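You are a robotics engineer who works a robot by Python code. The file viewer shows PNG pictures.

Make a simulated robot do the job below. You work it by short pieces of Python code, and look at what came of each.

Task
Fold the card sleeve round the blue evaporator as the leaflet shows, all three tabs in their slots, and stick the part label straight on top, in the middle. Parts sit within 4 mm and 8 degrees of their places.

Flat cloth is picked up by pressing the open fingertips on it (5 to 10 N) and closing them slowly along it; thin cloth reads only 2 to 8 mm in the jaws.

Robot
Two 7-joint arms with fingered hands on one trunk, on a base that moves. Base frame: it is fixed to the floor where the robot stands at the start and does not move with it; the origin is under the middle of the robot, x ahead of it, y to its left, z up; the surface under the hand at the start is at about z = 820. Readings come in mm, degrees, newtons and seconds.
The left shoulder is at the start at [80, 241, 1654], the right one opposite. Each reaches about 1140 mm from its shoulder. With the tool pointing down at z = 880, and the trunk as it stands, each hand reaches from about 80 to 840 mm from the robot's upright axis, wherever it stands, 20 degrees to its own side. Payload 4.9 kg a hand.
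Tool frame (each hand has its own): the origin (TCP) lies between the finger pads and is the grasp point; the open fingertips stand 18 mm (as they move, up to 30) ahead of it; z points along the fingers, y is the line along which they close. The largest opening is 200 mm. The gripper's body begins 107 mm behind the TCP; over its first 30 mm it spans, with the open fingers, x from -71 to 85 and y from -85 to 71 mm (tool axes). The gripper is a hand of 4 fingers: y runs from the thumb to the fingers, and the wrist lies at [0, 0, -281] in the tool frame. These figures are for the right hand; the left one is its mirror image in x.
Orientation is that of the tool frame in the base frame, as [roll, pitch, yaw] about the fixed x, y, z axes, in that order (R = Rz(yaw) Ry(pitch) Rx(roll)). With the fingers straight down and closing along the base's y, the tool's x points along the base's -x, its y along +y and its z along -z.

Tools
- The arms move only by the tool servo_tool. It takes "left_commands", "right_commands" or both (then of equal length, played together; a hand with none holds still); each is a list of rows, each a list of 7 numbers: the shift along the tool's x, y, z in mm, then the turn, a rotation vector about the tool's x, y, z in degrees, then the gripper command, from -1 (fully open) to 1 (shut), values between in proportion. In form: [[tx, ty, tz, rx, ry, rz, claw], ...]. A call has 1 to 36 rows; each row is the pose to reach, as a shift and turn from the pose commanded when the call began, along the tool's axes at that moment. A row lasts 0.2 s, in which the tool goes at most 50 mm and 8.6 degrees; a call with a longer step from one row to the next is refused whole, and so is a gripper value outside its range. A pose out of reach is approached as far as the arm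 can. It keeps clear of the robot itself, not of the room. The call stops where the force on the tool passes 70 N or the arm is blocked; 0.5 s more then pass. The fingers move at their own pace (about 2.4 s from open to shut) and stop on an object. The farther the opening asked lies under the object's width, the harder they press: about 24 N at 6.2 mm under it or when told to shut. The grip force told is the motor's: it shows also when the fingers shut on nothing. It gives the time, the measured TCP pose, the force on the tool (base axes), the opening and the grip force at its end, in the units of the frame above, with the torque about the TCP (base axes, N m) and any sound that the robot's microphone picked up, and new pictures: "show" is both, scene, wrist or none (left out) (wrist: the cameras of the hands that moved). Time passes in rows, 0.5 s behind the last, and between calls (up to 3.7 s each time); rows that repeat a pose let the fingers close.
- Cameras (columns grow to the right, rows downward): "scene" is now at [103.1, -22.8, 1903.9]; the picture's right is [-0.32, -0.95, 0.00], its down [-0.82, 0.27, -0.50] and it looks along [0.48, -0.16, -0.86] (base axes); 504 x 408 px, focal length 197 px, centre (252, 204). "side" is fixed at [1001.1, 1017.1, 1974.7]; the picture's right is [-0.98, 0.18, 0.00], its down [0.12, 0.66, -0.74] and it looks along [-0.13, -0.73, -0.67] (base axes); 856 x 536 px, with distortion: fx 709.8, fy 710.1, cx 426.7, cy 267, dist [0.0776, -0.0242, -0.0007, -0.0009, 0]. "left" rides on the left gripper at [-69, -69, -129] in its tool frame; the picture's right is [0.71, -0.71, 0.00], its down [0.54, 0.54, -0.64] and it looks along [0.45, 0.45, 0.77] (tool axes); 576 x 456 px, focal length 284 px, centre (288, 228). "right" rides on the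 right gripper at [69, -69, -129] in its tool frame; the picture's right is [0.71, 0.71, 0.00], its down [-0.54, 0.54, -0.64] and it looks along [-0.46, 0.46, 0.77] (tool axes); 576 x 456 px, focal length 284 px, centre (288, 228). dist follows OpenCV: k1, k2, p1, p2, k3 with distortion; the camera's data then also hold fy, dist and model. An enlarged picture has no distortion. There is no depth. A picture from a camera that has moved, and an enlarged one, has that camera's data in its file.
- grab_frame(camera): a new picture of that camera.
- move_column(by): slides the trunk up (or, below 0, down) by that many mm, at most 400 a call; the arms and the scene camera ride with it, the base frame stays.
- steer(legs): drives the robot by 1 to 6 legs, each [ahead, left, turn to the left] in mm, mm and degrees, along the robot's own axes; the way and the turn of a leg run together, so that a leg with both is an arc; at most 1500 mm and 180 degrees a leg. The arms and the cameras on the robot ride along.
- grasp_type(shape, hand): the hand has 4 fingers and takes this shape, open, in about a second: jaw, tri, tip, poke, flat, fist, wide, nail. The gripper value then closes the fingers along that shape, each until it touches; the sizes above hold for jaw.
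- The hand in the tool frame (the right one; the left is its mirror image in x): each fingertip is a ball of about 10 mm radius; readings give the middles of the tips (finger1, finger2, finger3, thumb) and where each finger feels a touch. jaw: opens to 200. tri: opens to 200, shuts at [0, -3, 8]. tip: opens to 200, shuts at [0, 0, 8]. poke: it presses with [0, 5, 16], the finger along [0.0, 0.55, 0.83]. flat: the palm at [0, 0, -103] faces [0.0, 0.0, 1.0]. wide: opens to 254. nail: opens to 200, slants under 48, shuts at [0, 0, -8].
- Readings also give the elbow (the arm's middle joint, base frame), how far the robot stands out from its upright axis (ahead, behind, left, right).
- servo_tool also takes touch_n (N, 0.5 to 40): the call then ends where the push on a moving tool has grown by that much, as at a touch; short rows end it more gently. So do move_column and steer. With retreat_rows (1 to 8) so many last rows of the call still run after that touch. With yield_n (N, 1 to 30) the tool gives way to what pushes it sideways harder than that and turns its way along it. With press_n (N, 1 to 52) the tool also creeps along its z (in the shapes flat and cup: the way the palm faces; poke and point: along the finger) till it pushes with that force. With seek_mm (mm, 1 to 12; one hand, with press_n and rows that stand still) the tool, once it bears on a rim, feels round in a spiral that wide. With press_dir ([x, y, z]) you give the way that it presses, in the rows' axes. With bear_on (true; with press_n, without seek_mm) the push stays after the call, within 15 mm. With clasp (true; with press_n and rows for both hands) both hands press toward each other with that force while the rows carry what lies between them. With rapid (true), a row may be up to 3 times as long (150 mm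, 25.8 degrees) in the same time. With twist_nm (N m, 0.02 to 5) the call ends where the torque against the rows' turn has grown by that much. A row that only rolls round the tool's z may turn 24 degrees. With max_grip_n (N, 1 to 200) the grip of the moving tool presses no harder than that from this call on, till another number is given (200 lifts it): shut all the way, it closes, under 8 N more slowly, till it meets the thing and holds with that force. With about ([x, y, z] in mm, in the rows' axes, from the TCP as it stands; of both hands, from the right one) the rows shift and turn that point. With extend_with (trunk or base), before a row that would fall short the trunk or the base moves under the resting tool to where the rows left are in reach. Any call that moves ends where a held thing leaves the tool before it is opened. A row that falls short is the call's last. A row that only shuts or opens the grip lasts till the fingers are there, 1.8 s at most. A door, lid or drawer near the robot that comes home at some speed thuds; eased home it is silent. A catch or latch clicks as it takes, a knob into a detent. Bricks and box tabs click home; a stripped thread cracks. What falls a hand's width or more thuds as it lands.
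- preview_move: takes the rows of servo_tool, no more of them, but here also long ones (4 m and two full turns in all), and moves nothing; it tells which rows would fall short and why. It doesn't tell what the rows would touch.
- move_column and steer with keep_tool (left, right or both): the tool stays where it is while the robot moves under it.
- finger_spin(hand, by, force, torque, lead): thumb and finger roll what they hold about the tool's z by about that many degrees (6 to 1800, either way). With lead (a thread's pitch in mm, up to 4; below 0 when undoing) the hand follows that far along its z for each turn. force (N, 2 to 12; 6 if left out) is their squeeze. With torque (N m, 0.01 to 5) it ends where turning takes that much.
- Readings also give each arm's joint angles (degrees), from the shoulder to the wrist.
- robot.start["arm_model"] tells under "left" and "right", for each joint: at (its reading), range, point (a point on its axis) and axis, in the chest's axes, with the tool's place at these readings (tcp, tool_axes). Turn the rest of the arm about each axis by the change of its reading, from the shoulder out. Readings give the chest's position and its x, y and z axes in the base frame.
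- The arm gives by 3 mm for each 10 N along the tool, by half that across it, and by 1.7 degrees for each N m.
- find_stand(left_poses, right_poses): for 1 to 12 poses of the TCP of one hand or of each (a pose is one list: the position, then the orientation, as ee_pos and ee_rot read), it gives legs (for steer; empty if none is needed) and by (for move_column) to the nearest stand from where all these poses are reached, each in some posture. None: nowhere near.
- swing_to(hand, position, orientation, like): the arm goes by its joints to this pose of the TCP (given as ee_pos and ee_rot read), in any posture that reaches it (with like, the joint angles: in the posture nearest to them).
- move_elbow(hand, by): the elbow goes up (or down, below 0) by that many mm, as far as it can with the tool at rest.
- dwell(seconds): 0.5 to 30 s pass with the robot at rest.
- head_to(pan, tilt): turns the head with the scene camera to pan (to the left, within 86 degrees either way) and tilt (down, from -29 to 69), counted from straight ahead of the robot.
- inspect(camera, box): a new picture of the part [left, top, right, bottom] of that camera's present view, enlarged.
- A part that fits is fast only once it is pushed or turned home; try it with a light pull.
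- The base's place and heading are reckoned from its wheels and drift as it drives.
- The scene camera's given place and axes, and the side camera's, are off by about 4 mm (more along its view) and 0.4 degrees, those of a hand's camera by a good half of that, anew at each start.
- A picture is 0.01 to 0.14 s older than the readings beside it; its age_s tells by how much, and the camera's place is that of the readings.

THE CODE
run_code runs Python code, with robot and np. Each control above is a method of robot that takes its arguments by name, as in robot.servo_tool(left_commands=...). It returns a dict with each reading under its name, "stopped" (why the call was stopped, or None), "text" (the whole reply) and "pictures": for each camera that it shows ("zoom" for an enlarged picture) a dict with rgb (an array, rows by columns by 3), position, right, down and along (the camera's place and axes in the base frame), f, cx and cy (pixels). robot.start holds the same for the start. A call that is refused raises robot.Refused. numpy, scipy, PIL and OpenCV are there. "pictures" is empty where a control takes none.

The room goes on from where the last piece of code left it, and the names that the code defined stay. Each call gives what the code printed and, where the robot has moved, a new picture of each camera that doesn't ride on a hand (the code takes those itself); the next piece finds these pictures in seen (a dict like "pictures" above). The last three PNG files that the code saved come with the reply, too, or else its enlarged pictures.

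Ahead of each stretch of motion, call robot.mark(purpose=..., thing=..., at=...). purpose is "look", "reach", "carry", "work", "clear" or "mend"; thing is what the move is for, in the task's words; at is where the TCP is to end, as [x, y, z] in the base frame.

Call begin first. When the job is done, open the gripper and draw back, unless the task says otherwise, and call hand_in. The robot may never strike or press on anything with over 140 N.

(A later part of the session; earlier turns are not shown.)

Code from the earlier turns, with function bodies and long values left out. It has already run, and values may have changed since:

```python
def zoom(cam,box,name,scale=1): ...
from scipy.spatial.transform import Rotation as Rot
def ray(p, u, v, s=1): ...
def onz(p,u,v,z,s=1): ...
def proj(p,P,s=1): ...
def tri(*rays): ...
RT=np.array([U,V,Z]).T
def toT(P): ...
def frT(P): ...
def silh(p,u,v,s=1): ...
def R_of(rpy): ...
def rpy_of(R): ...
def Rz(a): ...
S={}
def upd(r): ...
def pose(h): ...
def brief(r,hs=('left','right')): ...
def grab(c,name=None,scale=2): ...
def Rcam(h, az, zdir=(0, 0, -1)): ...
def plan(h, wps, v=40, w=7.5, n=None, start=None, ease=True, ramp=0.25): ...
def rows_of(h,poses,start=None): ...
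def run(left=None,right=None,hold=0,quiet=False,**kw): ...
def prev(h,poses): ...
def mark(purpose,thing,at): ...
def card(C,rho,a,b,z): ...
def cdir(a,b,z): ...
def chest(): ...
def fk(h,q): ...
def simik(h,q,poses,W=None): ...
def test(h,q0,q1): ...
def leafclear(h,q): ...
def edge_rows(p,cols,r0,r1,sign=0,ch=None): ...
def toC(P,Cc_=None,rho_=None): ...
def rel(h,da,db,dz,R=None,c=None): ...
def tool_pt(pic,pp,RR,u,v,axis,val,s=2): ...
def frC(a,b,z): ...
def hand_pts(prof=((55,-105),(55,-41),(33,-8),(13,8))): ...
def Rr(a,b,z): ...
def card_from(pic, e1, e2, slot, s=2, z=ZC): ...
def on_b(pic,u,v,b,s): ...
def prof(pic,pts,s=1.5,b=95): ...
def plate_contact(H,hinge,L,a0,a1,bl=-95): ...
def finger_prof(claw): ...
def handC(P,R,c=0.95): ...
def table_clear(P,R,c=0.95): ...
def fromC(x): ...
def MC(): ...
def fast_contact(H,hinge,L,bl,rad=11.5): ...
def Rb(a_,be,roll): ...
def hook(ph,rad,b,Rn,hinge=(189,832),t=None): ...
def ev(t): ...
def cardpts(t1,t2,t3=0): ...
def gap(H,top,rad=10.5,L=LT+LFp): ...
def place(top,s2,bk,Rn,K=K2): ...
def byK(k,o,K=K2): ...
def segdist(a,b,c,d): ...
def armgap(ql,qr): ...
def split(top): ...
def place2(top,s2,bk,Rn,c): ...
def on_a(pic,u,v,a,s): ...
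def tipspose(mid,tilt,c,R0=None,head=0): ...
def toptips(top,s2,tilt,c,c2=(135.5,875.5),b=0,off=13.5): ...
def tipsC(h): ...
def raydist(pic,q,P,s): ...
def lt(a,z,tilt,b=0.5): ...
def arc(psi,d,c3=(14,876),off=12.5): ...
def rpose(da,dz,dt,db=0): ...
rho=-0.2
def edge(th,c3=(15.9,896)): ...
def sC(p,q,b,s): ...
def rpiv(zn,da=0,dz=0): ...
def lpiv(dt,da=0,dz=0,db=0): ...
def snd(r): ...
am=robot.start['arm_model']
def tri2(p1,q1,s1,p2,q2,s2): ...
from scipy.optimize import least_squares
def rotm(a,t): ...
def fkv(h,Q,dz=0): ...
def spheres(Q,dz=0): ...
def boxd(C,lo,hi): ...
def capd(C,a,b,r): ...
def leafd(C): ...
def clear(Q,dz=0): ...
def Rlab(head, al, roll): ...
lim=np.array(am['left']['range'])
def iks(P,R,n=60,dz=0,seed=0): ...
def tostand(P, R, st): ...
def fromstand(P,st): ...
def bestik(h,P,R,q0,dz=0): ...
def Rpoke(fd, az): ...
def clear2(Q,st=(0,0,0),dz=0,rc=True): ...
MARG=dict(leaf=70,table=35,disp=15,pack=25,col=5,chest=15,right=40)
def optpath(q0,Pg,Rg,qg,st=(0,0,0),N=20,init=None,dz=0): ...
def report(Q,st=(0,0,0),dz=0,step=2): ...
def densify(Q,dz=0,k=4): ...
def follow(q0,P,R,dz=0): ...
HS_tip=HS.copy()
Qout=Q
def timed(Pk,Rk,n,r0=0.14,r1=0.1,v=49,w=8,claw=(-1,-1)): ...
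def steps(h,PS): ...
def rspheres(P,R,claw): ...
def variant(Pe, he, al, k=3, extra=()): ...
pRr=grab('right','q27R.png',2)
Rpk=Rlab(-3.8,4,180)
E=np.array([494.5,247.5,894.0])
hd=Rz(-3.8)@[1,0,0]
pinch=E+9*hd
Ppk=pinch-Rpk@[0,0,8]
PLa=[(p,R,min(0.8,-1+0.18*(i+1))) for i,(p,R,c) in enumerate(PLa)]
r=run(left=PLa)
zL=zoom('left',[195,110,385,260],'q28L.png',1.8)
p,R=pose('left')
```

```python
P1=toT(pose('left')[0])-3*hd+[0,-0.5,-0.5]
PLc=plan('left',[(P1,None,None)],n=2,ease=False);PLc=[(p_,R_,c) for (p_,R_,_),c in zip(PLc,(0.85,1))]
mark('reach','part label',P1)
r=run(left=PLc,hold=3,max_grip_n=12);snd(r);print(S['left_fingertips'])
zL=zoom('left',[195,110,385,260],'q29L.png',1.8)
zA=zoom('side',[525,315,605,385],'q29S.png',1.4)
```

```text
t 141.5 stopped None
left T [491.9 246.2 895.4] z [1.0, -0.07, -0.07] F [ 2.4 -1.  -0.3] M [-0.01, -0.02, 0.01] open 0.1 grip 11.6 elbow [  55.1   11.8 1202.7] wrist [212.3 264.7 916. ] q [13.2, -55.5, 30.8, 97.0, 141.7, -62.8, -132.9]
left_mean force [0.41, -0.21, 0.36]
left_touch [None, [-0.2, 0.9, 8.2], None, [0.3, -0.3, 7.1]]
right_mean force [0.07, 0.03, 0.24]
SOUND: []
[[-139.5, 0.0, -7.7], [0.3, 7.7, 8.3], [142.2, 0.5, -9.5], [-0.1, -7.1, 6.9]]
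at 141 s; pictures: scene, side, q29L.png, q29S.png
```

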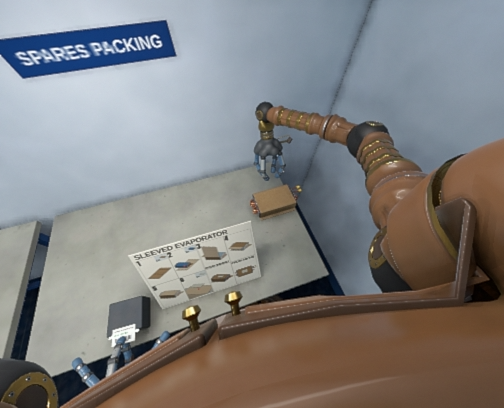

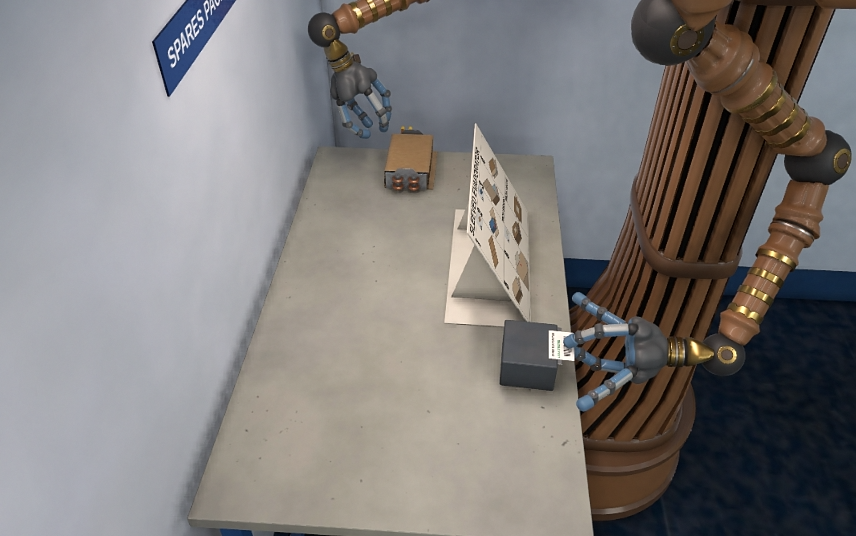

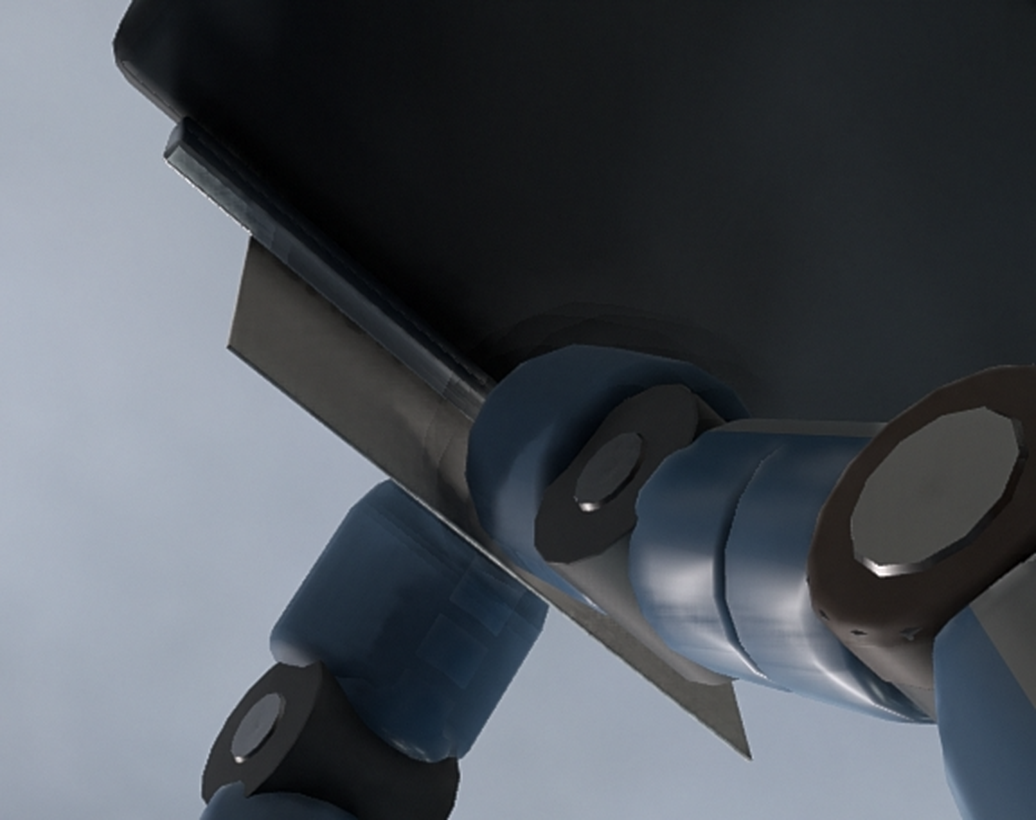

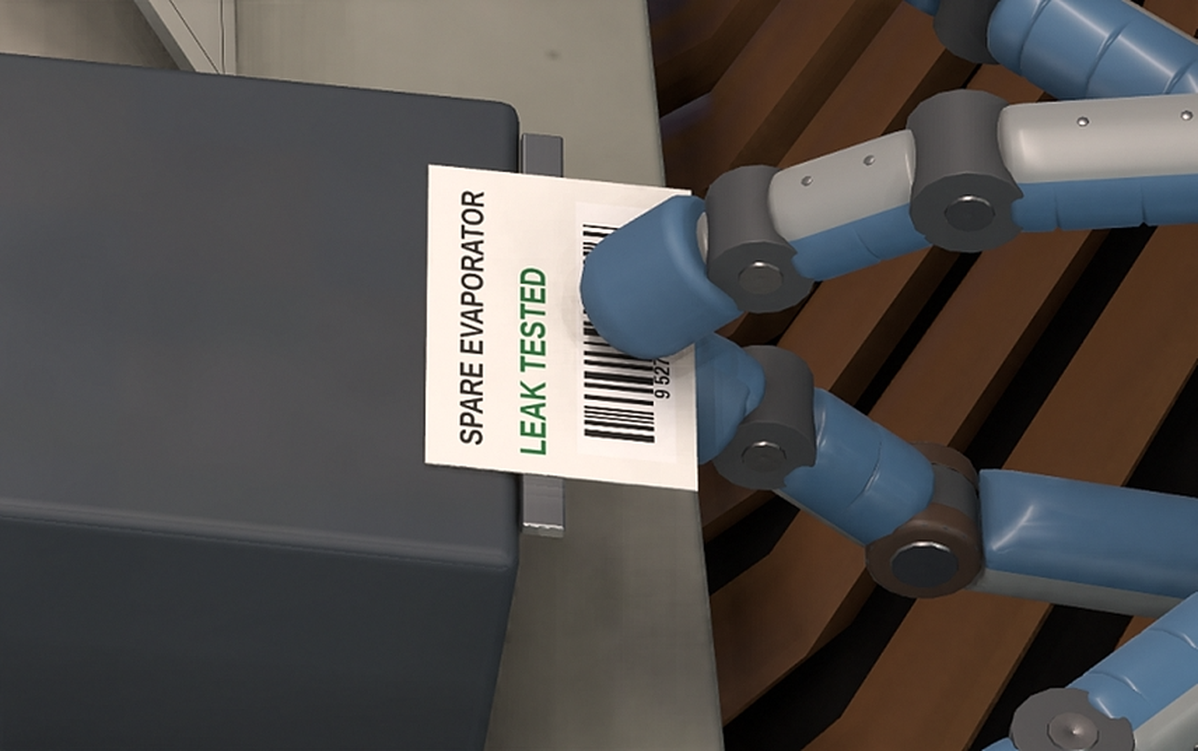

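```python
P0=toT(pose('left')[0])
PLp=plan('left',[(P0-12*hd+[0,0,3],None,1),(P0-30*hd+[0,2,14],None,1),(P0-36*hd+[0,8,40],RT@Rlab(-8,8,180),1)],v=12,w=3,ramp=0.3)
print(len(PLp))
mark('carry','part label',toT(PLp[-1][0]))
r=run(left=PLp);snd(r);print(S['left_fingertips'])
zL=zoom('left',[195,110,385,260],'q30L.png',1.8)
zA=zoom('side',[525,295,625,385],'q30S.png',1.4)
```

```text
8
t 143.5 stopped None
left T [455.2 256.8 936. ] z [0.98, -0.14, -0.14] F [0.9 1.  0.3] M [0.0, 0.0, 0.0] open 0.1 grip 12.5 elbow [  33.8   12.3 1235.1] wrist [179.4 295.2 974.1] q [12.9, -60.2, 36.7, 102.4, 137.0, -66.0, -124.9]
left_touch [None, [0.0, 0.8, 7.8], None, [0.2, -0.6, 7.9]]
SOUND: []
[[-115.4, 0.0, 5.6], [0.0, 8.4, 7.0], [114.8, -0.1, 5.6], [-0.1, -7.1, 6.9]]
at 144 s; pictures: scene, side, q30L.png, q30S.png
```

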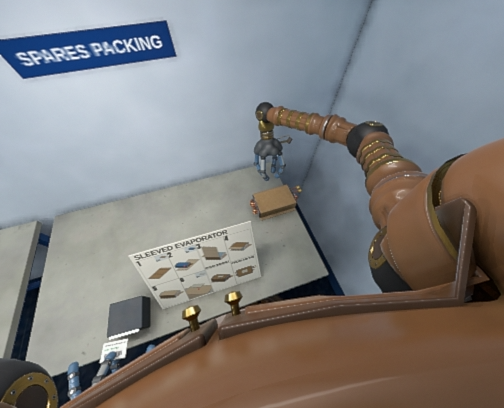

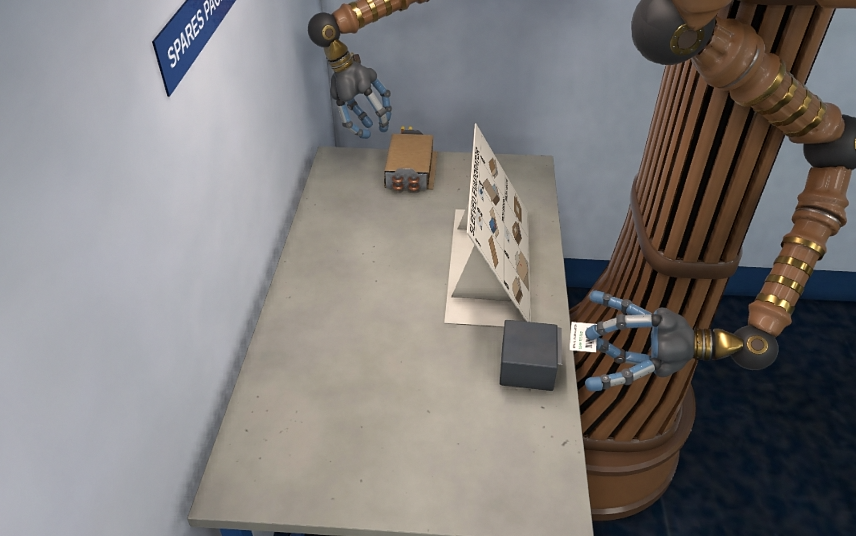

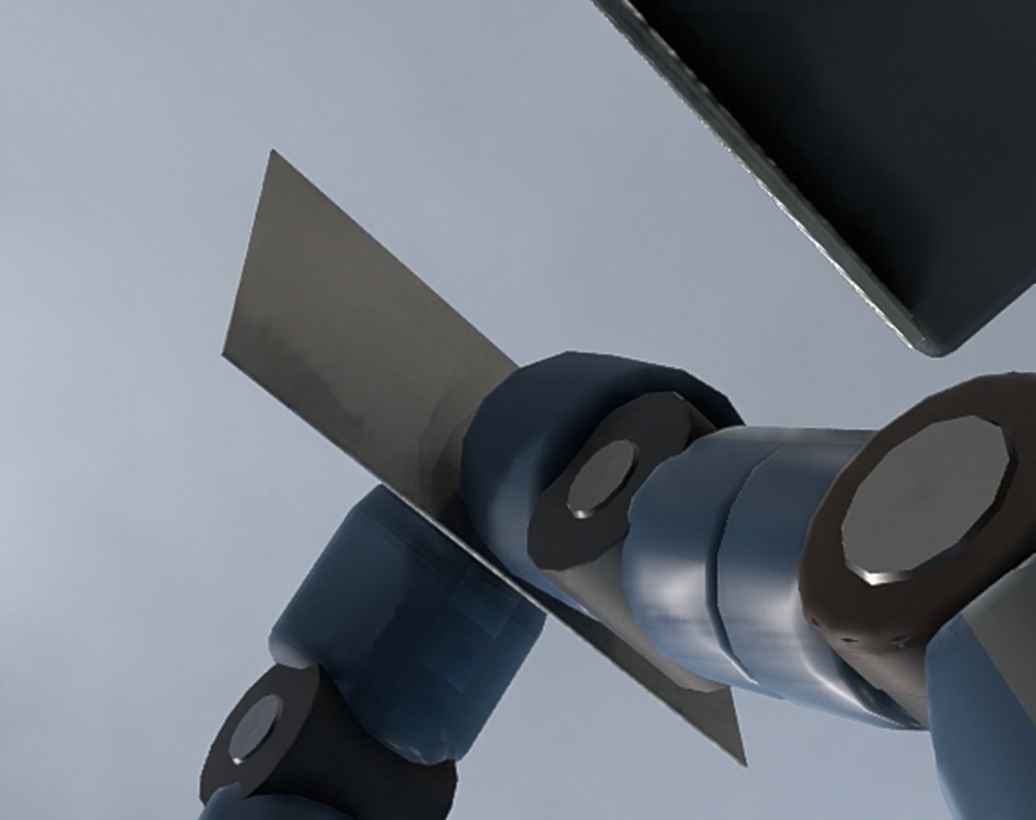

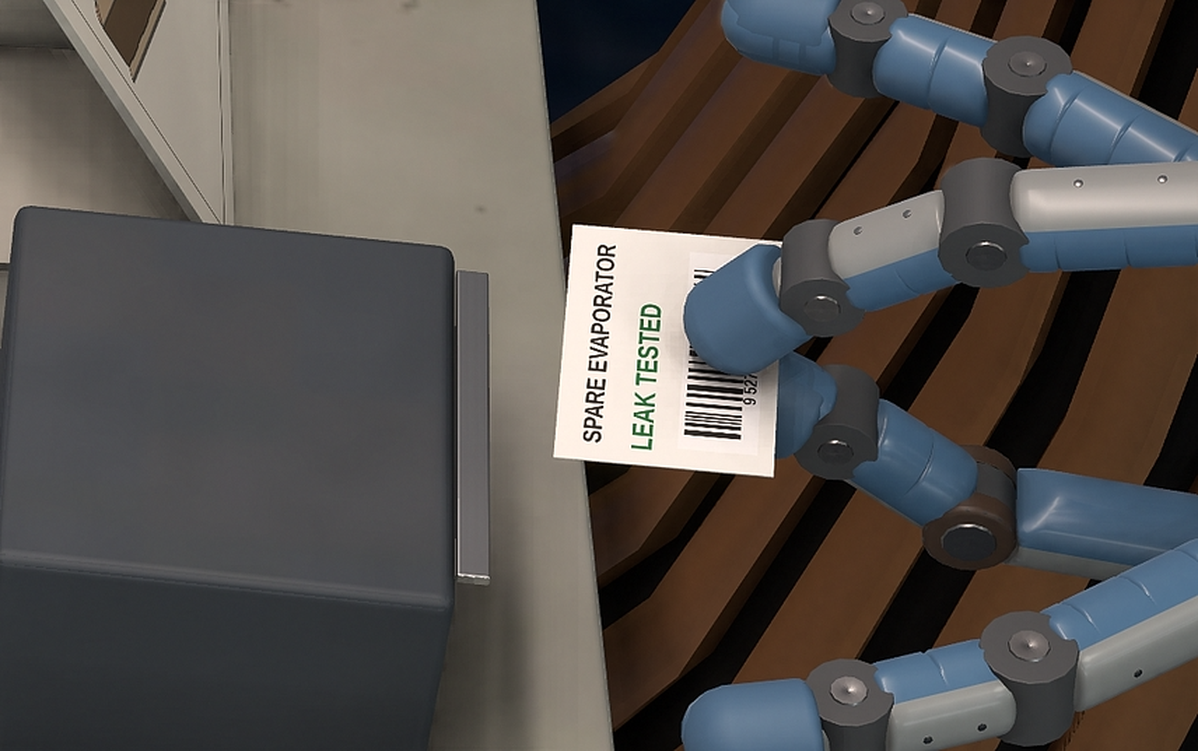

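```python
LW,LH=76.6,50.5
def labpts(x):
    G=Rot.from_rotvec(x[3:6],degrees=True).as_matrix()
    # tool frame, roll 180: +x is left, +y up, +z ahead; origin at the near edge's middle
    return dict(nr=x[:3]+G@[-LW/2,0,0],nl=x[:3]+G@[LW/2,0,0],fr=x[:3]+G@[-LW/2,0,LH],fl=x[:3]+G@[LW/2,0,LH]),G
def fitlab(pic,s,pts,lines,x0,prior=True):
    p,R=pose('left')
    def f(x):
        L,G=labpts(x);U={k:proj(pic,p+R@v,s) for k,v in L.items()};o=[]
        for k,q in pts.items(): o+=list(U[k]-q)
        for (k1,k2),q in lines:
            d=U[k2]-U[k1];d/=np.linalg.norm(d);w=np.array(q)-U[k1];o.append(d[0]*w[1]-d[1]*w[0])
        if prior: o.append(((np.array([0,0.1,7.8])-x[:3])@G[:,1])*1.0)
        return np.array(o)
    s_=least_squares(f,x0);return s_.x,s_.fun
xl,e=fitlab(zL,1.8,dict(nr=(222,354),nl=(747,767),fr=(272,149)),[(('fr','fl'),(520,368)),(('nl','fl'),(729,686))],np.array([0,0,-2.,0,0,0]))
print(xl,e,labpts(xl)[0])
# package top from right camera, scene and side
for nm,pic,s,qs in(('right',pRr,2,[(569,0),(573,468),(862,0),(758,414)]),):
    print(nm,[toC(onz(pic,*q,876.5,s)) for q in qs])
zC=zoom('scene',[243,178,307,226],'q31C.png',2.2)
```

```text
[ 0.4  0.2 -0.1 -2.1 -0.3 -0.1] [ 0.1 -0.1 -0.3  0.2 -0.2  0.1  0.2 -0.3 -0.4] {'nr': array([-37.9,   0.3,  -0.3]), 'nl': array([38.7,  0.2,  0.2]), 'fr': array([-38.2,   2.1,  50.2]), 'fl': array([38.4,  2. , 50.6])}
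right [array([134.2, -99.5, 876.5]), array([133.3,  89.4, 876.5]), array([ 16.9, -98.7, 876.5]), array([ 16. ,  88.8, 876.5])]
at 144 s; pictures: q31C.png
```

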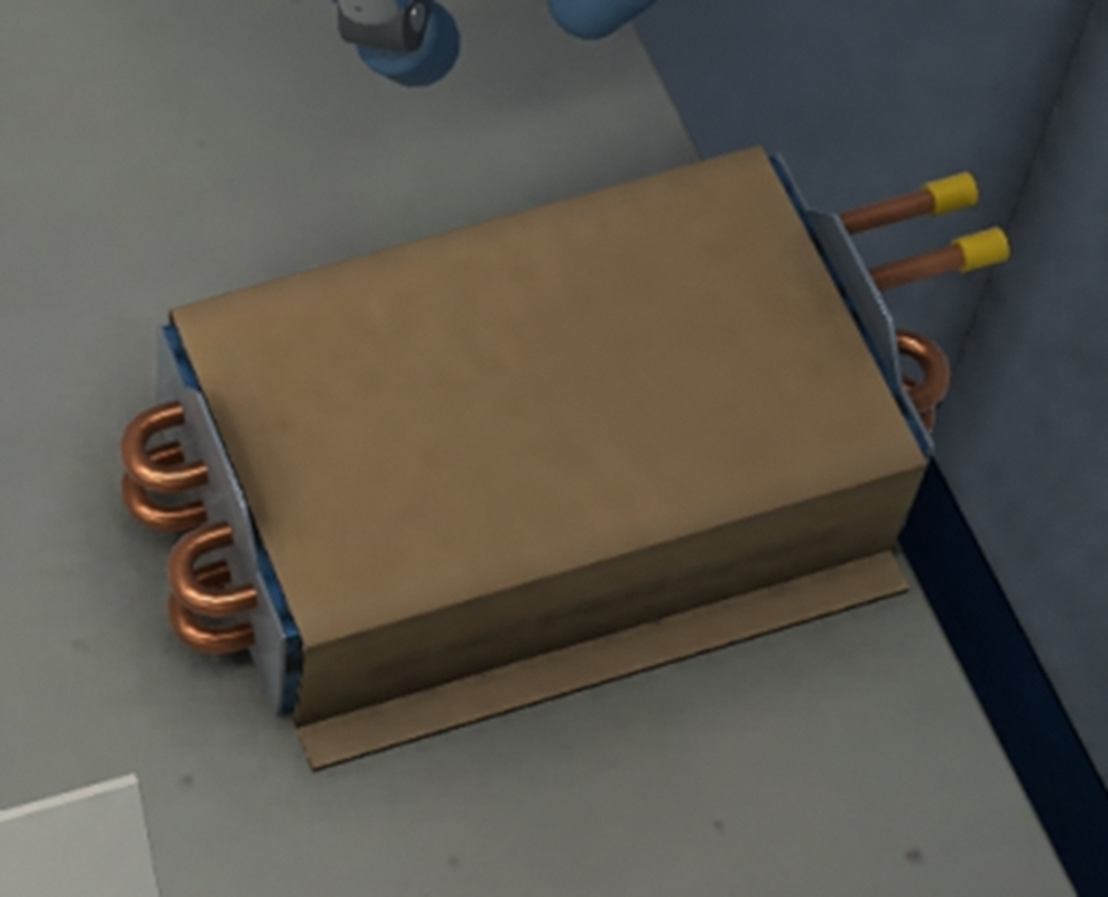

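```python
Lb,_=labpts(xl);FE=(Lb['fr']+Lb['fl'])/2
HS=np.vstack([HS_tip[:9],[[s*115,0,6,14] for s in(1,-1)],[[s*143,0,-10,14] for s in(1,-1)],[[s*105,0,-55,14] for s in(1,-1)]])
def place(a,b,z,tilt,head=0):
    R_=Rlab(rho+head,tilt,180);return np.array(frC(a,b,z))-R_@FE,R_
Ph,Rh=place(99.5,0,892,47);print(Ph)
qL=np.array(S['left_joint angles'],float)
pr_,Rr_=pose('right');zt=RT.T@Rr_[:,2];Pst=toT(pr_)
RCAP=[(Pst-zt*0,Pst-zt*60,35),(Pst-zt*90,Pst-zt*140,95),(Pst-zt*140,Pst-zt*281,50),(Pst-zt*281,toT(S['right_elbow']),55)]
qe,e=bestik('left',Ph,Rh,[-74,21,15,80,-44,-76,61]);print(qe,e)
Qi=np.vstack([Qout[::-1][2:-3],(Qout[3]+qe)/2,qe])
MARG.update(leaf=70,disp=40,table=35,right=45,pack=0,col=-20)
Q,c=optpath(qL,Ph,Rh,None,N=len(Qi),init=Qi);Qback=Q;report(Q,step=2)
Pq,Rq,_=fkv('left',Qback);p0,R0=pose('left')
Pk=[toT(p0)]+list(Pq[1:-1])+[Ph];Rk=[RT.T@R0]+list(Rq[1:-1])+[Rh]
PL=timed(Pk,Rk,36,r0=0.14,r1=0.2,claw=(1,1));print(steps('left',PL))
ql=np.array([qL]+simik('left',qL,PL));report(ql,step=4)
prev('left',PL)
```

```text
[ 879.5 -475.6  927.5]
[-56.3  21.7  -7.1  80.6 -35.3 -81.7  62.2] 0.010041025973890318
len 1327.0 rot 122.0 {'leaf': 65, 'table': 69, 'disp': 35, 'pack': -1, 'col': 10, 'chest': 199, 'right': 17}
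   [  13  -60   37  102  137  -66 -125] [451 257 937] [ 1.  -0.1 -0.1] [  27    9 1235] 141
   [  12  -44   48  112  114  -72 -113] [574 308 995] [ 0.9 -0.3 -0.2] [ 107   36 1144] 98
   [   8  -27   54  118   93  -78 -102] [ 697  328 1038] [ 0.9 -0.3 -0.3] [ 213   75 1077] 70
   [  2 -13  53 123  73 -84 -90] [ 811  302 1074] [ 0.9 -0.3 -0.4] [ 321   97 1045] 68
   [ -6  -3  48 127  55 -90 -73] [ 899  220 1103] [ 0.8 -0.4 -0.5] [ 405   96 1039] 75
   [-17   4  40 130  38 -96 -54] [ 951  103 1122] [ 0.7 -0.4 -0.6] [ 465   74 1044] 69
   [-29   7  32 132  20 -99 -33] [ 962  -32 1126] [ 0.6 -0.4 -0.7] [ 486   41 1048] 77
   [ -42   11   23  129    3 -100  -12] [ 945 -170 1119] [ 0.6 -0.3 -0.8] [ 496   -2 1055] 78
   [ -54   15   16  120  -14 -100   10] [ 910 -299 1096] [ 0.5 -0.2 -0.8] [ 497  -54 1067] 69
   [-64  20  10 103 -31 -97  33] [ 870 -403 1036] [ 0.6 -0.  -0.8] [ 485 -101 1080] 65
   [-68  22  10  81 -40 -79  58] [ 879 -476  927] [ 0.7 -0.  -0.7] [ 476 -120 1087] 69
(array([ 4., 13., 22., 31., 40., 44., 44., 44., 44., 44., 44., 44., 44., 44., 44., 44., 44., 44., 44., 44., 44., 44., 44., 44., 44., 44., 44., 44., 44., 39.,
       33., 28., 22., 15.,  9.,  3.]), array([0.6, 1.9, 3.2, 4.5, 5.6, 5.4, 4.2, 4.2, 4.3, 3.7, 2.7, 2.8, 3.3, 3.5, 3.6, 3.7, 3.9, 3.6, 3.3, 3.3, 3.2, 3.2, 3.2, 3.2, 3.4, 3.8, 3.7, 4.3, 5.1, 5.6,
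       5.3, 2.5, 2.1, 1.6, 0.9, 0.3]))
len 1328.0 rot 123.0 {'leaf': 10, 'table': 65, 'disp': 22, 'pack': -4, 'col': 140, 'chest': 199, 'right': 17}
   [  13  -60   37  102  137  -66 -125] [451 257 937] [ 1.  -0.1 -0.1] [  27    9 1235] 141
   [   7  -57   41  107  133  -63 -125] [512 282 966] [ 1.  -0.2 -0.1] [  36   53 1218] 122
   [ -14  -52   52  117  118  -49 -114] [ 667  324 1028] [ 0.9 -0.3 -0.2] [  78  184 1192] 71
   [-47 -56  63 124  89 -33 -76] [ 830  287 1080] [ 0.8 -0.4 -0.4] [ 180  355 1219] 64
   [-75 -48  77 129  56 -52 -28] [ 935  151 1114] [ 0.7 -0.4 -0.6] [ 352  392 1182] 65
   [-105  -40   88  132   37  -76    4] [ 962  -23 1125] [ 0.6 -0.4 -0.7] [ 512  328 1142] 93
   [-140  -36   98  127   21  -93   32] [ 940 -198 1115] [ 0.5 -0.3 -0.8] [ 628  208 1131] 50
   [-175  -39  106  111    9 -104   59] [ 888 -360 1068] [ 0.5 -0.1 -0.8] [ 687   51 1146] 12
   [-193  -38  103   90   -8  -97   81] [ 865 -454  966] [ 0.7 -0.  -0.7] [ 660  -36 1139] 20
   [-199  -38  108   80   -6  -91   87] [ 879 -478  925] [ 0.7 -0.  -0.7] [ 655  -64 1145] 19
left hand would fall short: row 21, 22, 23, 24, 25, 26, 27, 28, 29, 30, 31, 32, 33, 34, 35 (row 21: joint 1 at its end (1 is at the shoulder); short by 34.0 mm and 2.0 degrees; another posture of the arm reaches the last pose; with extend_with the robot looks for a place from which the rows are in reach)
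left fingertips at the last pose, as now bent (base frame): [[703.0, -796.0, 926.0], [739.0, -685.0, 930.0], [763.0, -572.0, 925.0], [729.0, -682.0, 920.0]]
at 144 s; pictures: scene, side
```

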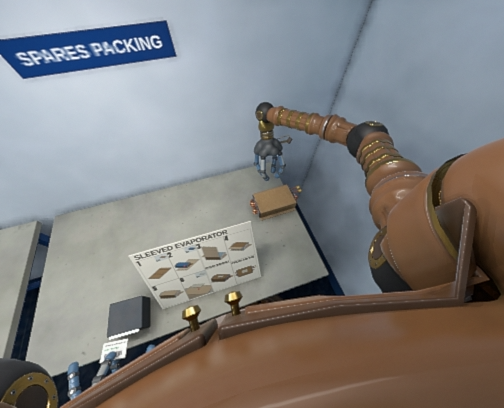

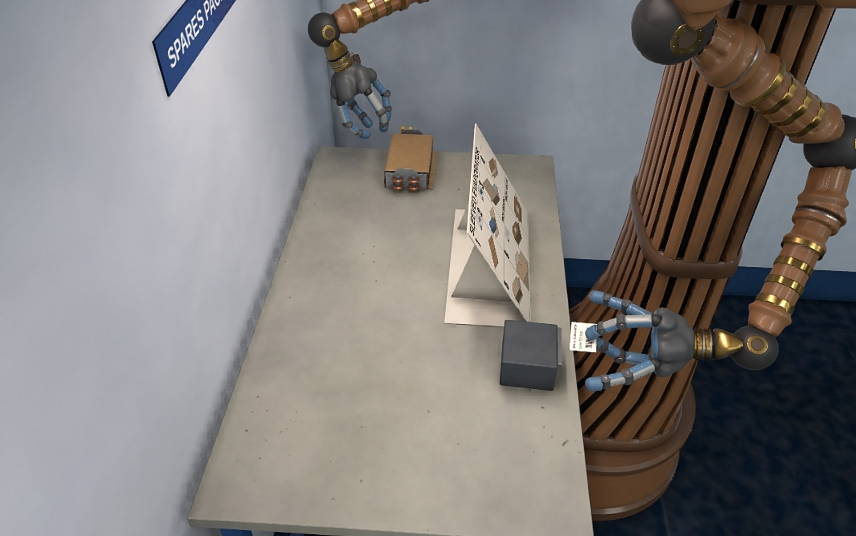

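```python
def jacv(Q):
    m=am['left'];n=len(Q);R=np.tile(np.eye(3),(n,1,1));t=np.zeros((n,3));pts=[];ax=[]
    for i in range(7):
        p=R@np.array(m['point'][i])+t;a=R@np.array(m['axis'][i]);a/=np.linalg.norm(a,axis=1)[:,None]
        pts.append(p);ax.append(a);G=rotm(a,np.radians(Q[:,i]-m['at'][i]));R=G@R;t=np.einsum('nij,nj->ni',G,t-p)+p
    P=R@np.array(m['tcp'])+t;pts=np.stack(pts,1);ax=np.stack(ax,1)
    return np.concatenate([np.cross(ax,P[:,None]-pts)/1000,ax],2).transpose(0,2,1)
def nullv(Q):
    J=jacv(Q);n=np.stack([(-1)**i*np.linalg.det(np.delete(J,i,2)) for i in range(7)],1);return n/np.linalg.norm(n,axis=1)[:,None]
def optpath2(q0,Pg,Rg,init,wn=12,qend=None,wq=0.0):
    N=len(init)
    def f(x):
        Q=np.vstack([q0,x.reshape(N,7)]);d,P,R,pts=clear2(Q)
        rv=Rot.from_matrix(R[1:]@R[:-1].transpose(0,2,1)).as_rotvec(degrees=True);dQ=np.diff(Q,axis=0)
        cols=[dQ*0.7,np.diff(P,axis=0)*0.25,rv*1.0,wn*(nullv((Q[1:]+Q[:-1])/2)*dQ).sum(1)[:,None]]
        cols+=[np.maximum(0,MARG[k]-d[k][1:])*1.5 for k in d]
        cols+=[np.maximum(0,Q[1:]-(lim[:,1]-13))*4,np.maximum(0,(lim[:,0]+np.array([30,5,13,13,13,13,13]))-Q[1:])*4]
        cols.append(np.vstack([np.diff(P,2,axis=0),np.zeros((1,3))])*0.6)
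        return np.r_[np.hstack(cols).ravel(),(P[-1]-Pg)*10,Rot.from_matrix(R[-1]@Rg.T).as_rotvec(degrees=True)*30]
    m=len(f(init.ravel()));k=(m-6)//N;sp=np.zeros((m,N*7),bool)
    for i in range(N): sp[i*k:(i+1)*k,max(0,i-1)*7:min(N,i+2)*7]=True
    sp[-6:,-7:]=True
    s=least_squares(f,init.ravel(),jac_sparsity=sp,max_nfev=300)
    return np.vstack([q0,s.x.reshape(N,7)]),s.cost
RCAP=[(Pst-zt*10,Pst-zt*60,15),(Pst-zt*90,Pst-zt*140,85),(Pst-zt*140,Pst-zt*281,50),(Pst-zt*281,toT(S['right_elbow']),55)]
MARG.update(right=35,col=-15)
Q2,c=optpath2(qL,Ph,Rh,Qback[1:]);print(c);report(Q2,step=2)
def mk(Qx,n=36):
    Pq,Rq,_=fkv('left',Qx);p0,R0=pose('left')
    return timed([toT(p0)]+list(Pq[1:-1])+[Ph],[RT.T@R0]+list(Rq[1:-1])+[Rh],n,r0=0.12,r1=0.18,claw=(1,1))
PL=mk(Q2);print(steps('left',PL))
ql=np.array([qL]+simik('left',qL,PL));report(ql,step=4)
prev('left',PL)
```

```text
5146.897030306137
len 1301.0 rot 114.0 {'leaf': 66, 'table': 69, 'disp': 35, 'pack': -1, 'col': -14, 'chest': 199, 'right': 27}
   [  13  -60   37  102  137  -66 -125] [451 257 937] [ 1.  -0.1 -0.1] [  27    9 1235] 141
   [   0  -58   44  116  123  -52 -119] [573 299 995] [ 0.9 -0.2 -0.3] [  33   99 1223] 93
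   [ -19  -56   52  125  105  -38 -105] [ 691  324 1045] [ 0.9 -0.2 -0.4] [  68  214 1217] 69
   [-35 -52  58 127  83 -30 -79] [ 802  309 1082] [ 0.9 -0.2 -0.3] [ 139  288 1193] 69
   [-42 -36  61 128  58 -38 -57] [ 898  246 1099] [ 0.9 -0.2 -0.3] [ 235  260 1115] 79
   [-45 -21  57 129  35 -51 -42] [ 964  148 1099] [ 0.9 -0.2 -0.4] [ 326  187 1060] 69
   [-49  -9  46 131  12 -67 -23] [ 983   28 1092] [ 0.8 -0.2 -0.5] [ 389  120 1041] 77
   [-56   2  37 128  -8 -82  -7] [ 976 -102 1078] [ 0.7 -0.1 -0.7] [ 442   43 1041] 70
   [-64  14  31 116 -23 -93   9] [ 950 -235 1052] [ 0.6 -0.  -0.8] [ 476  -51 1061] 68
   [-72  22  26  98 -36 -94  29] [ 906 -361 1004] [ 0.5  0.1 -0.8] [ 475 -118 1085] 66
   [-77  23  23  81 -44 -76  55] [ 879 -476  928] [ 0.7 -0.  -0.7] [ 456 -134 1089] 78
(array([ 5., 15., 25., 35., 42., 43., 43., 43., 43., 43., 43., 43., 43., 43., 43., 43., 43., 43., 43., 43., 43., 43., 43., 43., 43., 43., 43., 43., 43., 41.,
       32., 30., 23., 16., 10.,  3.]), array([0.8, 2.4, 4. , 5.5, 6.3, 5.7, 5.2, 5. , 3.5, 1.7, 0.5, 1.5, 1.6, 1.5, 2.1, 2.2, 2.7, 3.8, 4. , 4. , 4.1, 4.2, 4.2, 4.3, 4.8, 4. , 2.1, 3. , 4.3, 5.6,
       5.9, 2.8, 0.8, 0.6, 0.4, 0.1]))
len 1302.0 rot 116.0 {'leaf': 63, 'table': 66, 'disp': 29, 'pack': -4, 'col': -14, 'chest': 199, 'right': 25}
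   [  13  -60   37  102  137  -66 -125] [451 257 937] [ 1.  -0.1 -0.1] [  27    9 1235] 141
   [   6  -59   40  111  129  -58 -123] [521 279 970] [ 1.  -0.2 -0.2] [  28   55 1229] 115
   [ -16  -57   50  124  108  -40 -108] [ 672  320 1037] [ 0.9 -0.2 -0.3] [  59  197 1220] 68
   [-38 -49  58 128  75 -30 -71] [ 830  294 1088] [ 0.9 -0.2 -0.3] [ 161  295 1180] 63
   [-46 -25  59 129  41 -48 -45] [ 950  177 1099] [ 0.9 -0.2 -0.4] [ 303  213 1073] 66
   [-50  -8  45 131   9 -68 -21] [ 984   12 1089] [ 0.8 -0.2 -0.5] [ 395  113 1041] 78
   [-60   6  34 124 -15 -87   0] [ 968 -156 1069] [ 0.7 -0.1 -0.7] [ 458    7 1046] 68
   [-69  19  28 105 -31 -95  19] [ 924 -314 1024] [ 0.5  0.  -0.8] [ 478  -93 1075] 67
   [-77  19  23  89 -42 -81  50] [ 883 -435  955] [ 0.7  0.  -0.7] [ 452 -111 1078] 75
   [-77  23  23  80 -44 -76  56] [ 879 -478  925] [ 0.7 -0.  -0.7] [ 456 -136 1091] 78
every row is in reach
left fingertips at the last pose, as now bent (base frame): [[703.0, -796.0, 926.0], [739.0, -685.0, 930.0], [763.0, -572.0, 925.0], [729.0, -682.0, 920.0]]
at 144 s; pictures: scene, side
```

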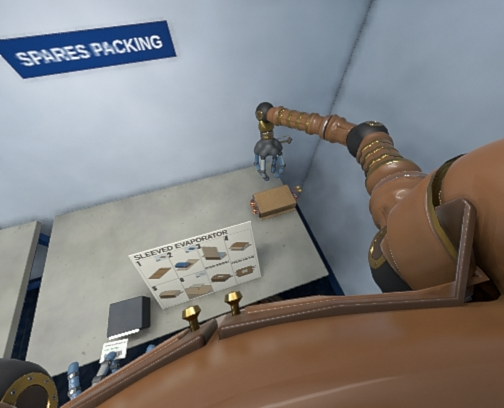

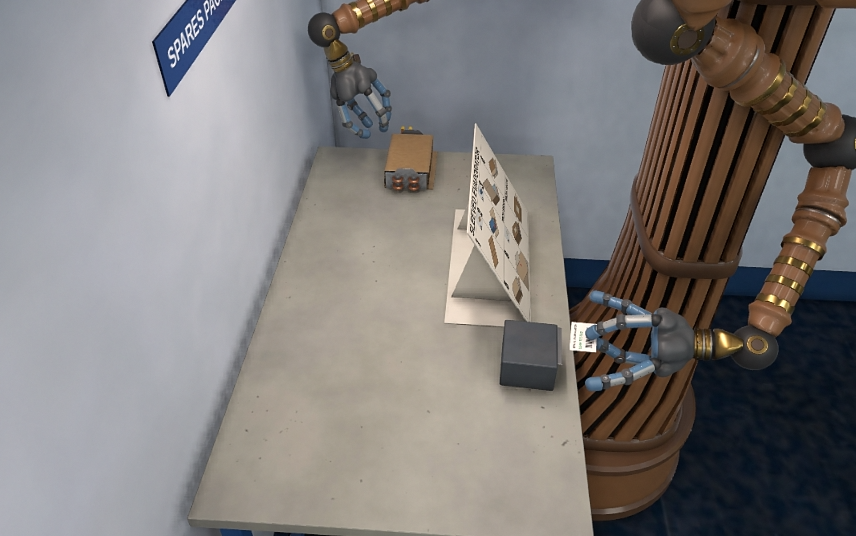

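```python
nv=nullv(qL[None])[0]
for dn in(-15,-7,7,15):
    q0=simik('left',qL+dn*nv,[pose('left')])[0]
    ql=np.array([q0]+simik('left',q0,PL));d,_,_,pts=clear2(ql);print(dn,ql[-1].round(),round(d['leaf'].min()),ql[:,0].min().round())
for W in([0.5,0.5,1,1,1,1,1],[2,2,1,1,1,1,1],[1,1,1,1,2,2,2],[1,1,1,1,.5,.5,.5]):
    ql=np.array([qL]+simik('left',qL,PL,np.array(W,float)));d,_,_,pts=clear2(ql);print(W,ql[-1].round(),round(d['leaf'].min()),ql[:,0].min().round())
mark('reach','part label',toT(pose('right')[0]))
r=upd(robot.grasp_type(shape='poke',hand='right'));brief(r);print(S['right_fingertips'],S['left_fingertips'])
zS=zoom('side',[290,30,450,200],'q32S.png',1.4)
pRr=grab('right','q32R.png',2)
```

```text
-15 [-196.  -56.   83.   80.  196.   90.  -74.] 45 -196.0
-7 [-82.  24.  29.  80. -46. -74.  54.] 63 -82.0
7 [-73.  22.  16.  80. -42. -77.  57.] 63 -73.0
15 [-67.  22.   8.  80. -39. -79.  59.] 60 -67.0
[0.5, 0.5, 1, 1, 1, 1, 1] [-65.  22.   5.  80. -39. -79.  60.] 60 -65.0
[2, 2, 1, 1, 1, 1, 1] [-85.  25.  34.  80. -47. -73.  53.] 63 -85.0
[1, 1, 1, 1, 2, 2, 2] [-76.  23.  20.  80. -43. -77.  56.] 63 -76.0
[1, 1, 1, 1, 0.5, 0.5, 0.5] [-78.  23.  23.  80. -44. -76.  56.] 63 -78.0
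t 145.1 stopped None
left T [455.3 257.1 936. ] z [0.98, -0.13, -0.13] F [-0.2 -0.9 -0.1] M [0.01, 0.0, -0.02] open 0.1 grip 12.3 elbow [  29.6   10.4 1234.8] wrist [179.4 294.9 973.2] q [12.8, -60.1, 36.7, 102.3, 137.1, -66.0, -124.9]
right T [ 984.3 -480.3  960.7] z [-0.4, 0.0, -0.92] F [ 0.1  0.  -0.9] M [-0.02, 0.03, 0.01] open 0.0 grip 0.2 elbow [ 737.1 -661.8 1319.8] wrist [1097.4 -481.5 1217.9] q [41.4, 69.3, -96.7, 70.4, 84.8, -97.4, -103.5]
[[30.8, 0.3, -36.1], [0.5, 32.7, -35.5], [-32.8, 0.0, -36.9], [-0.3, 5.0, 5.3]] [[-115.4, 0.0, 5.6], [0.0, 8.4, 7.0], [114.8, -0.1, 5.6], [-0.1, -7.1, 6.9]]
at 145 s; pictures: scene, side, q32S.png, q32R.png
```

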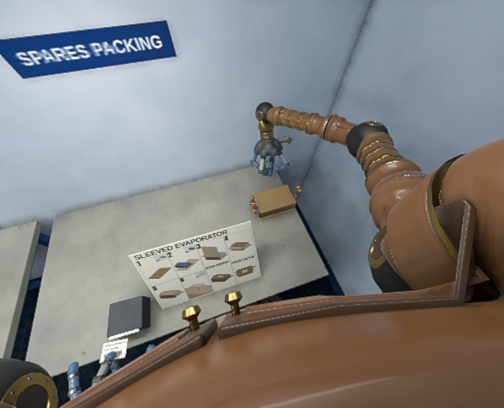

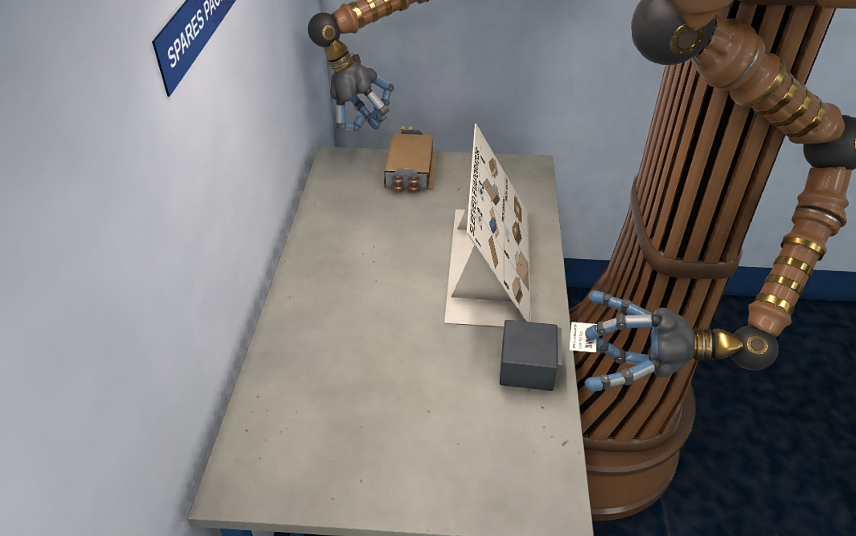

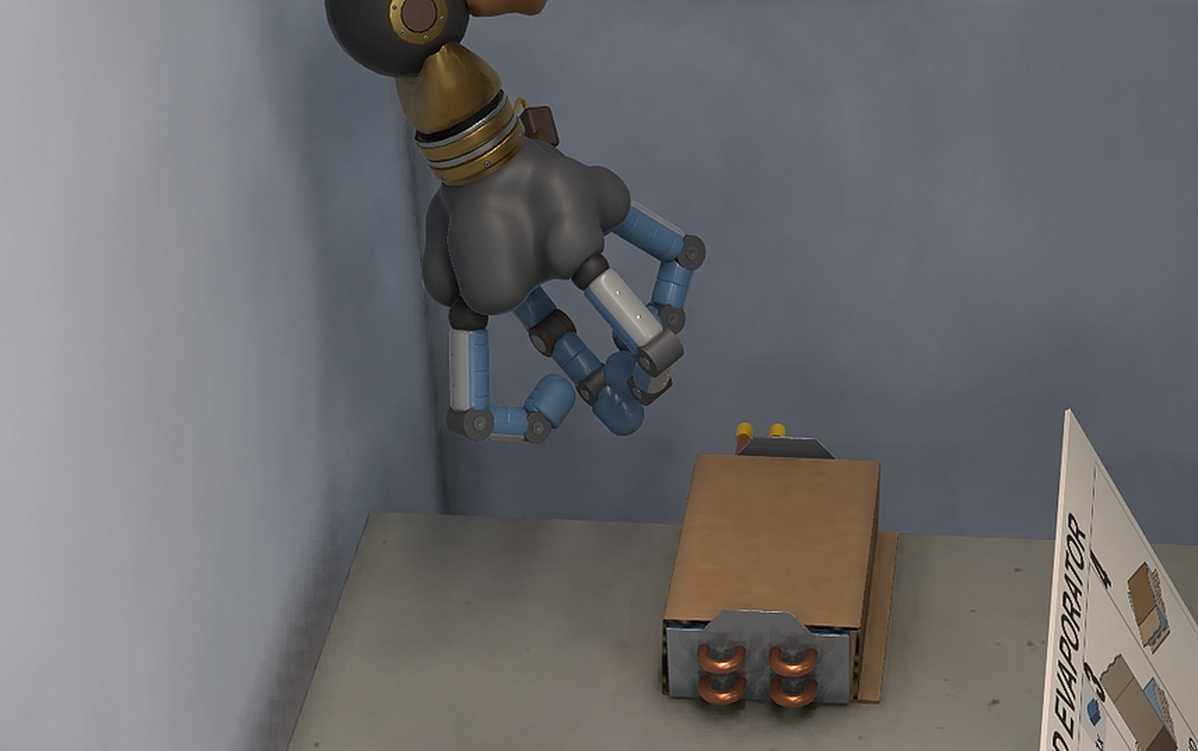

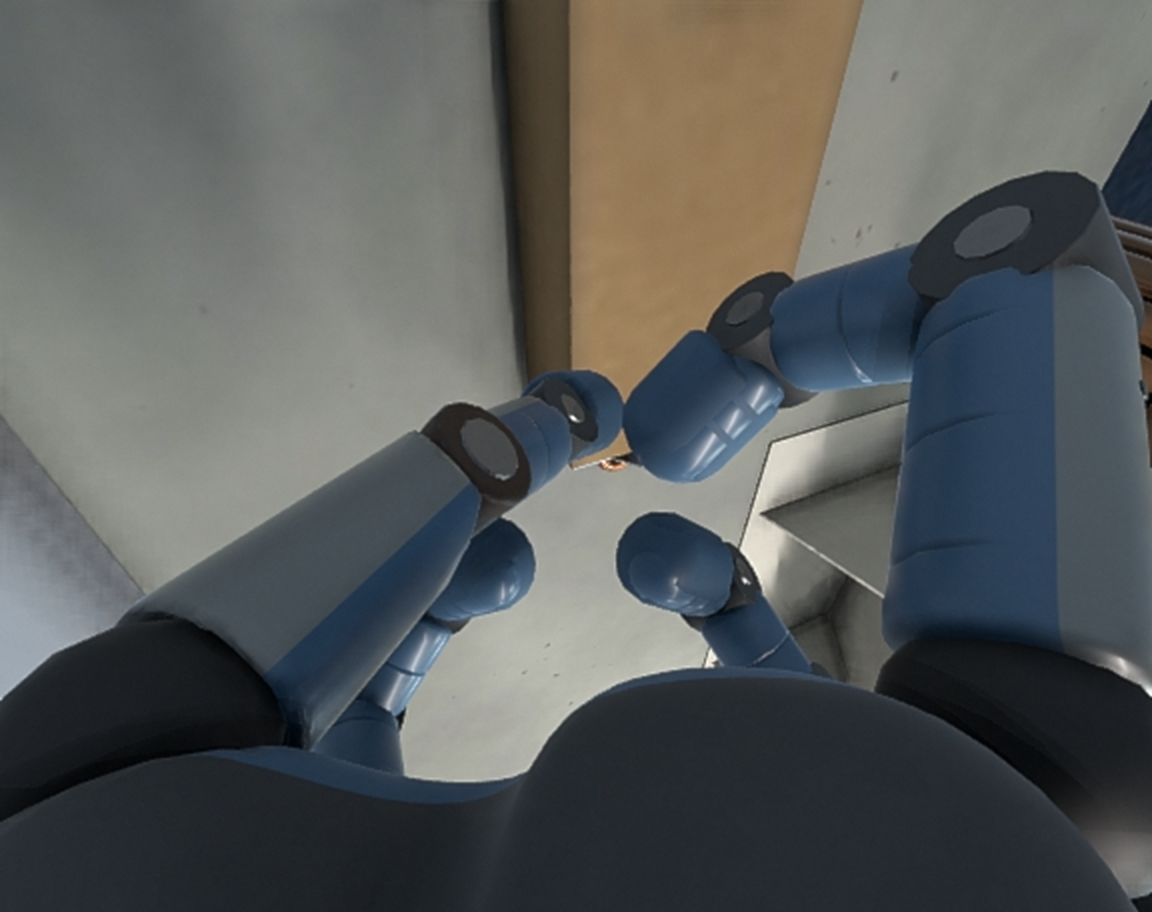

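```python
PL=mk(Q2,34);print(steps('left',PL)[0].max())
t=robot.preview_move(left_commands=rows_of('left',PL))['text'].split('\n');print(t[0])
if t[0].startswith('every row'):
    mark('carry','part label',Ph)
    r=run(left=PL);snd(r);print(S['left_fingertips'])
    pL=grab('left','q33L.png',2)
    zS=zoom('side',[375,120,475,200],'q33S.png',1.4)
    pRr=grab('right','q33R.png',2)
```

```text
45.0
every row is in reach
t 152.5 stopped None
left T [ 876.  -477.3  926.2] z [0.68, -0.0, -0.73] F [ 0.  -0.1 -0.2] M [-0.02, 0.03, -0.04] open 0.1 grip 11.3 elbow [ 477.9 -115.5 1082.7] wrist [ 685.4 -476.  1132.7] q [-68.4, 21.1, 8.5, 81.9, -39.7, -79.9, 58.7]
left_touch [None, [-0.5, 0.2, 7.7], None, [0.2, 0.6, 6.7]]
SOUND: []
[[-115.4, 0.0, 5.6], [0.0, 8.4, 7.0], [114.8, -0.1, 5.6], [-0.1, -7.1, 6.9]]
at 153 s; pictures: scene, side, q33L.png, q33S.png, q33R.png
```

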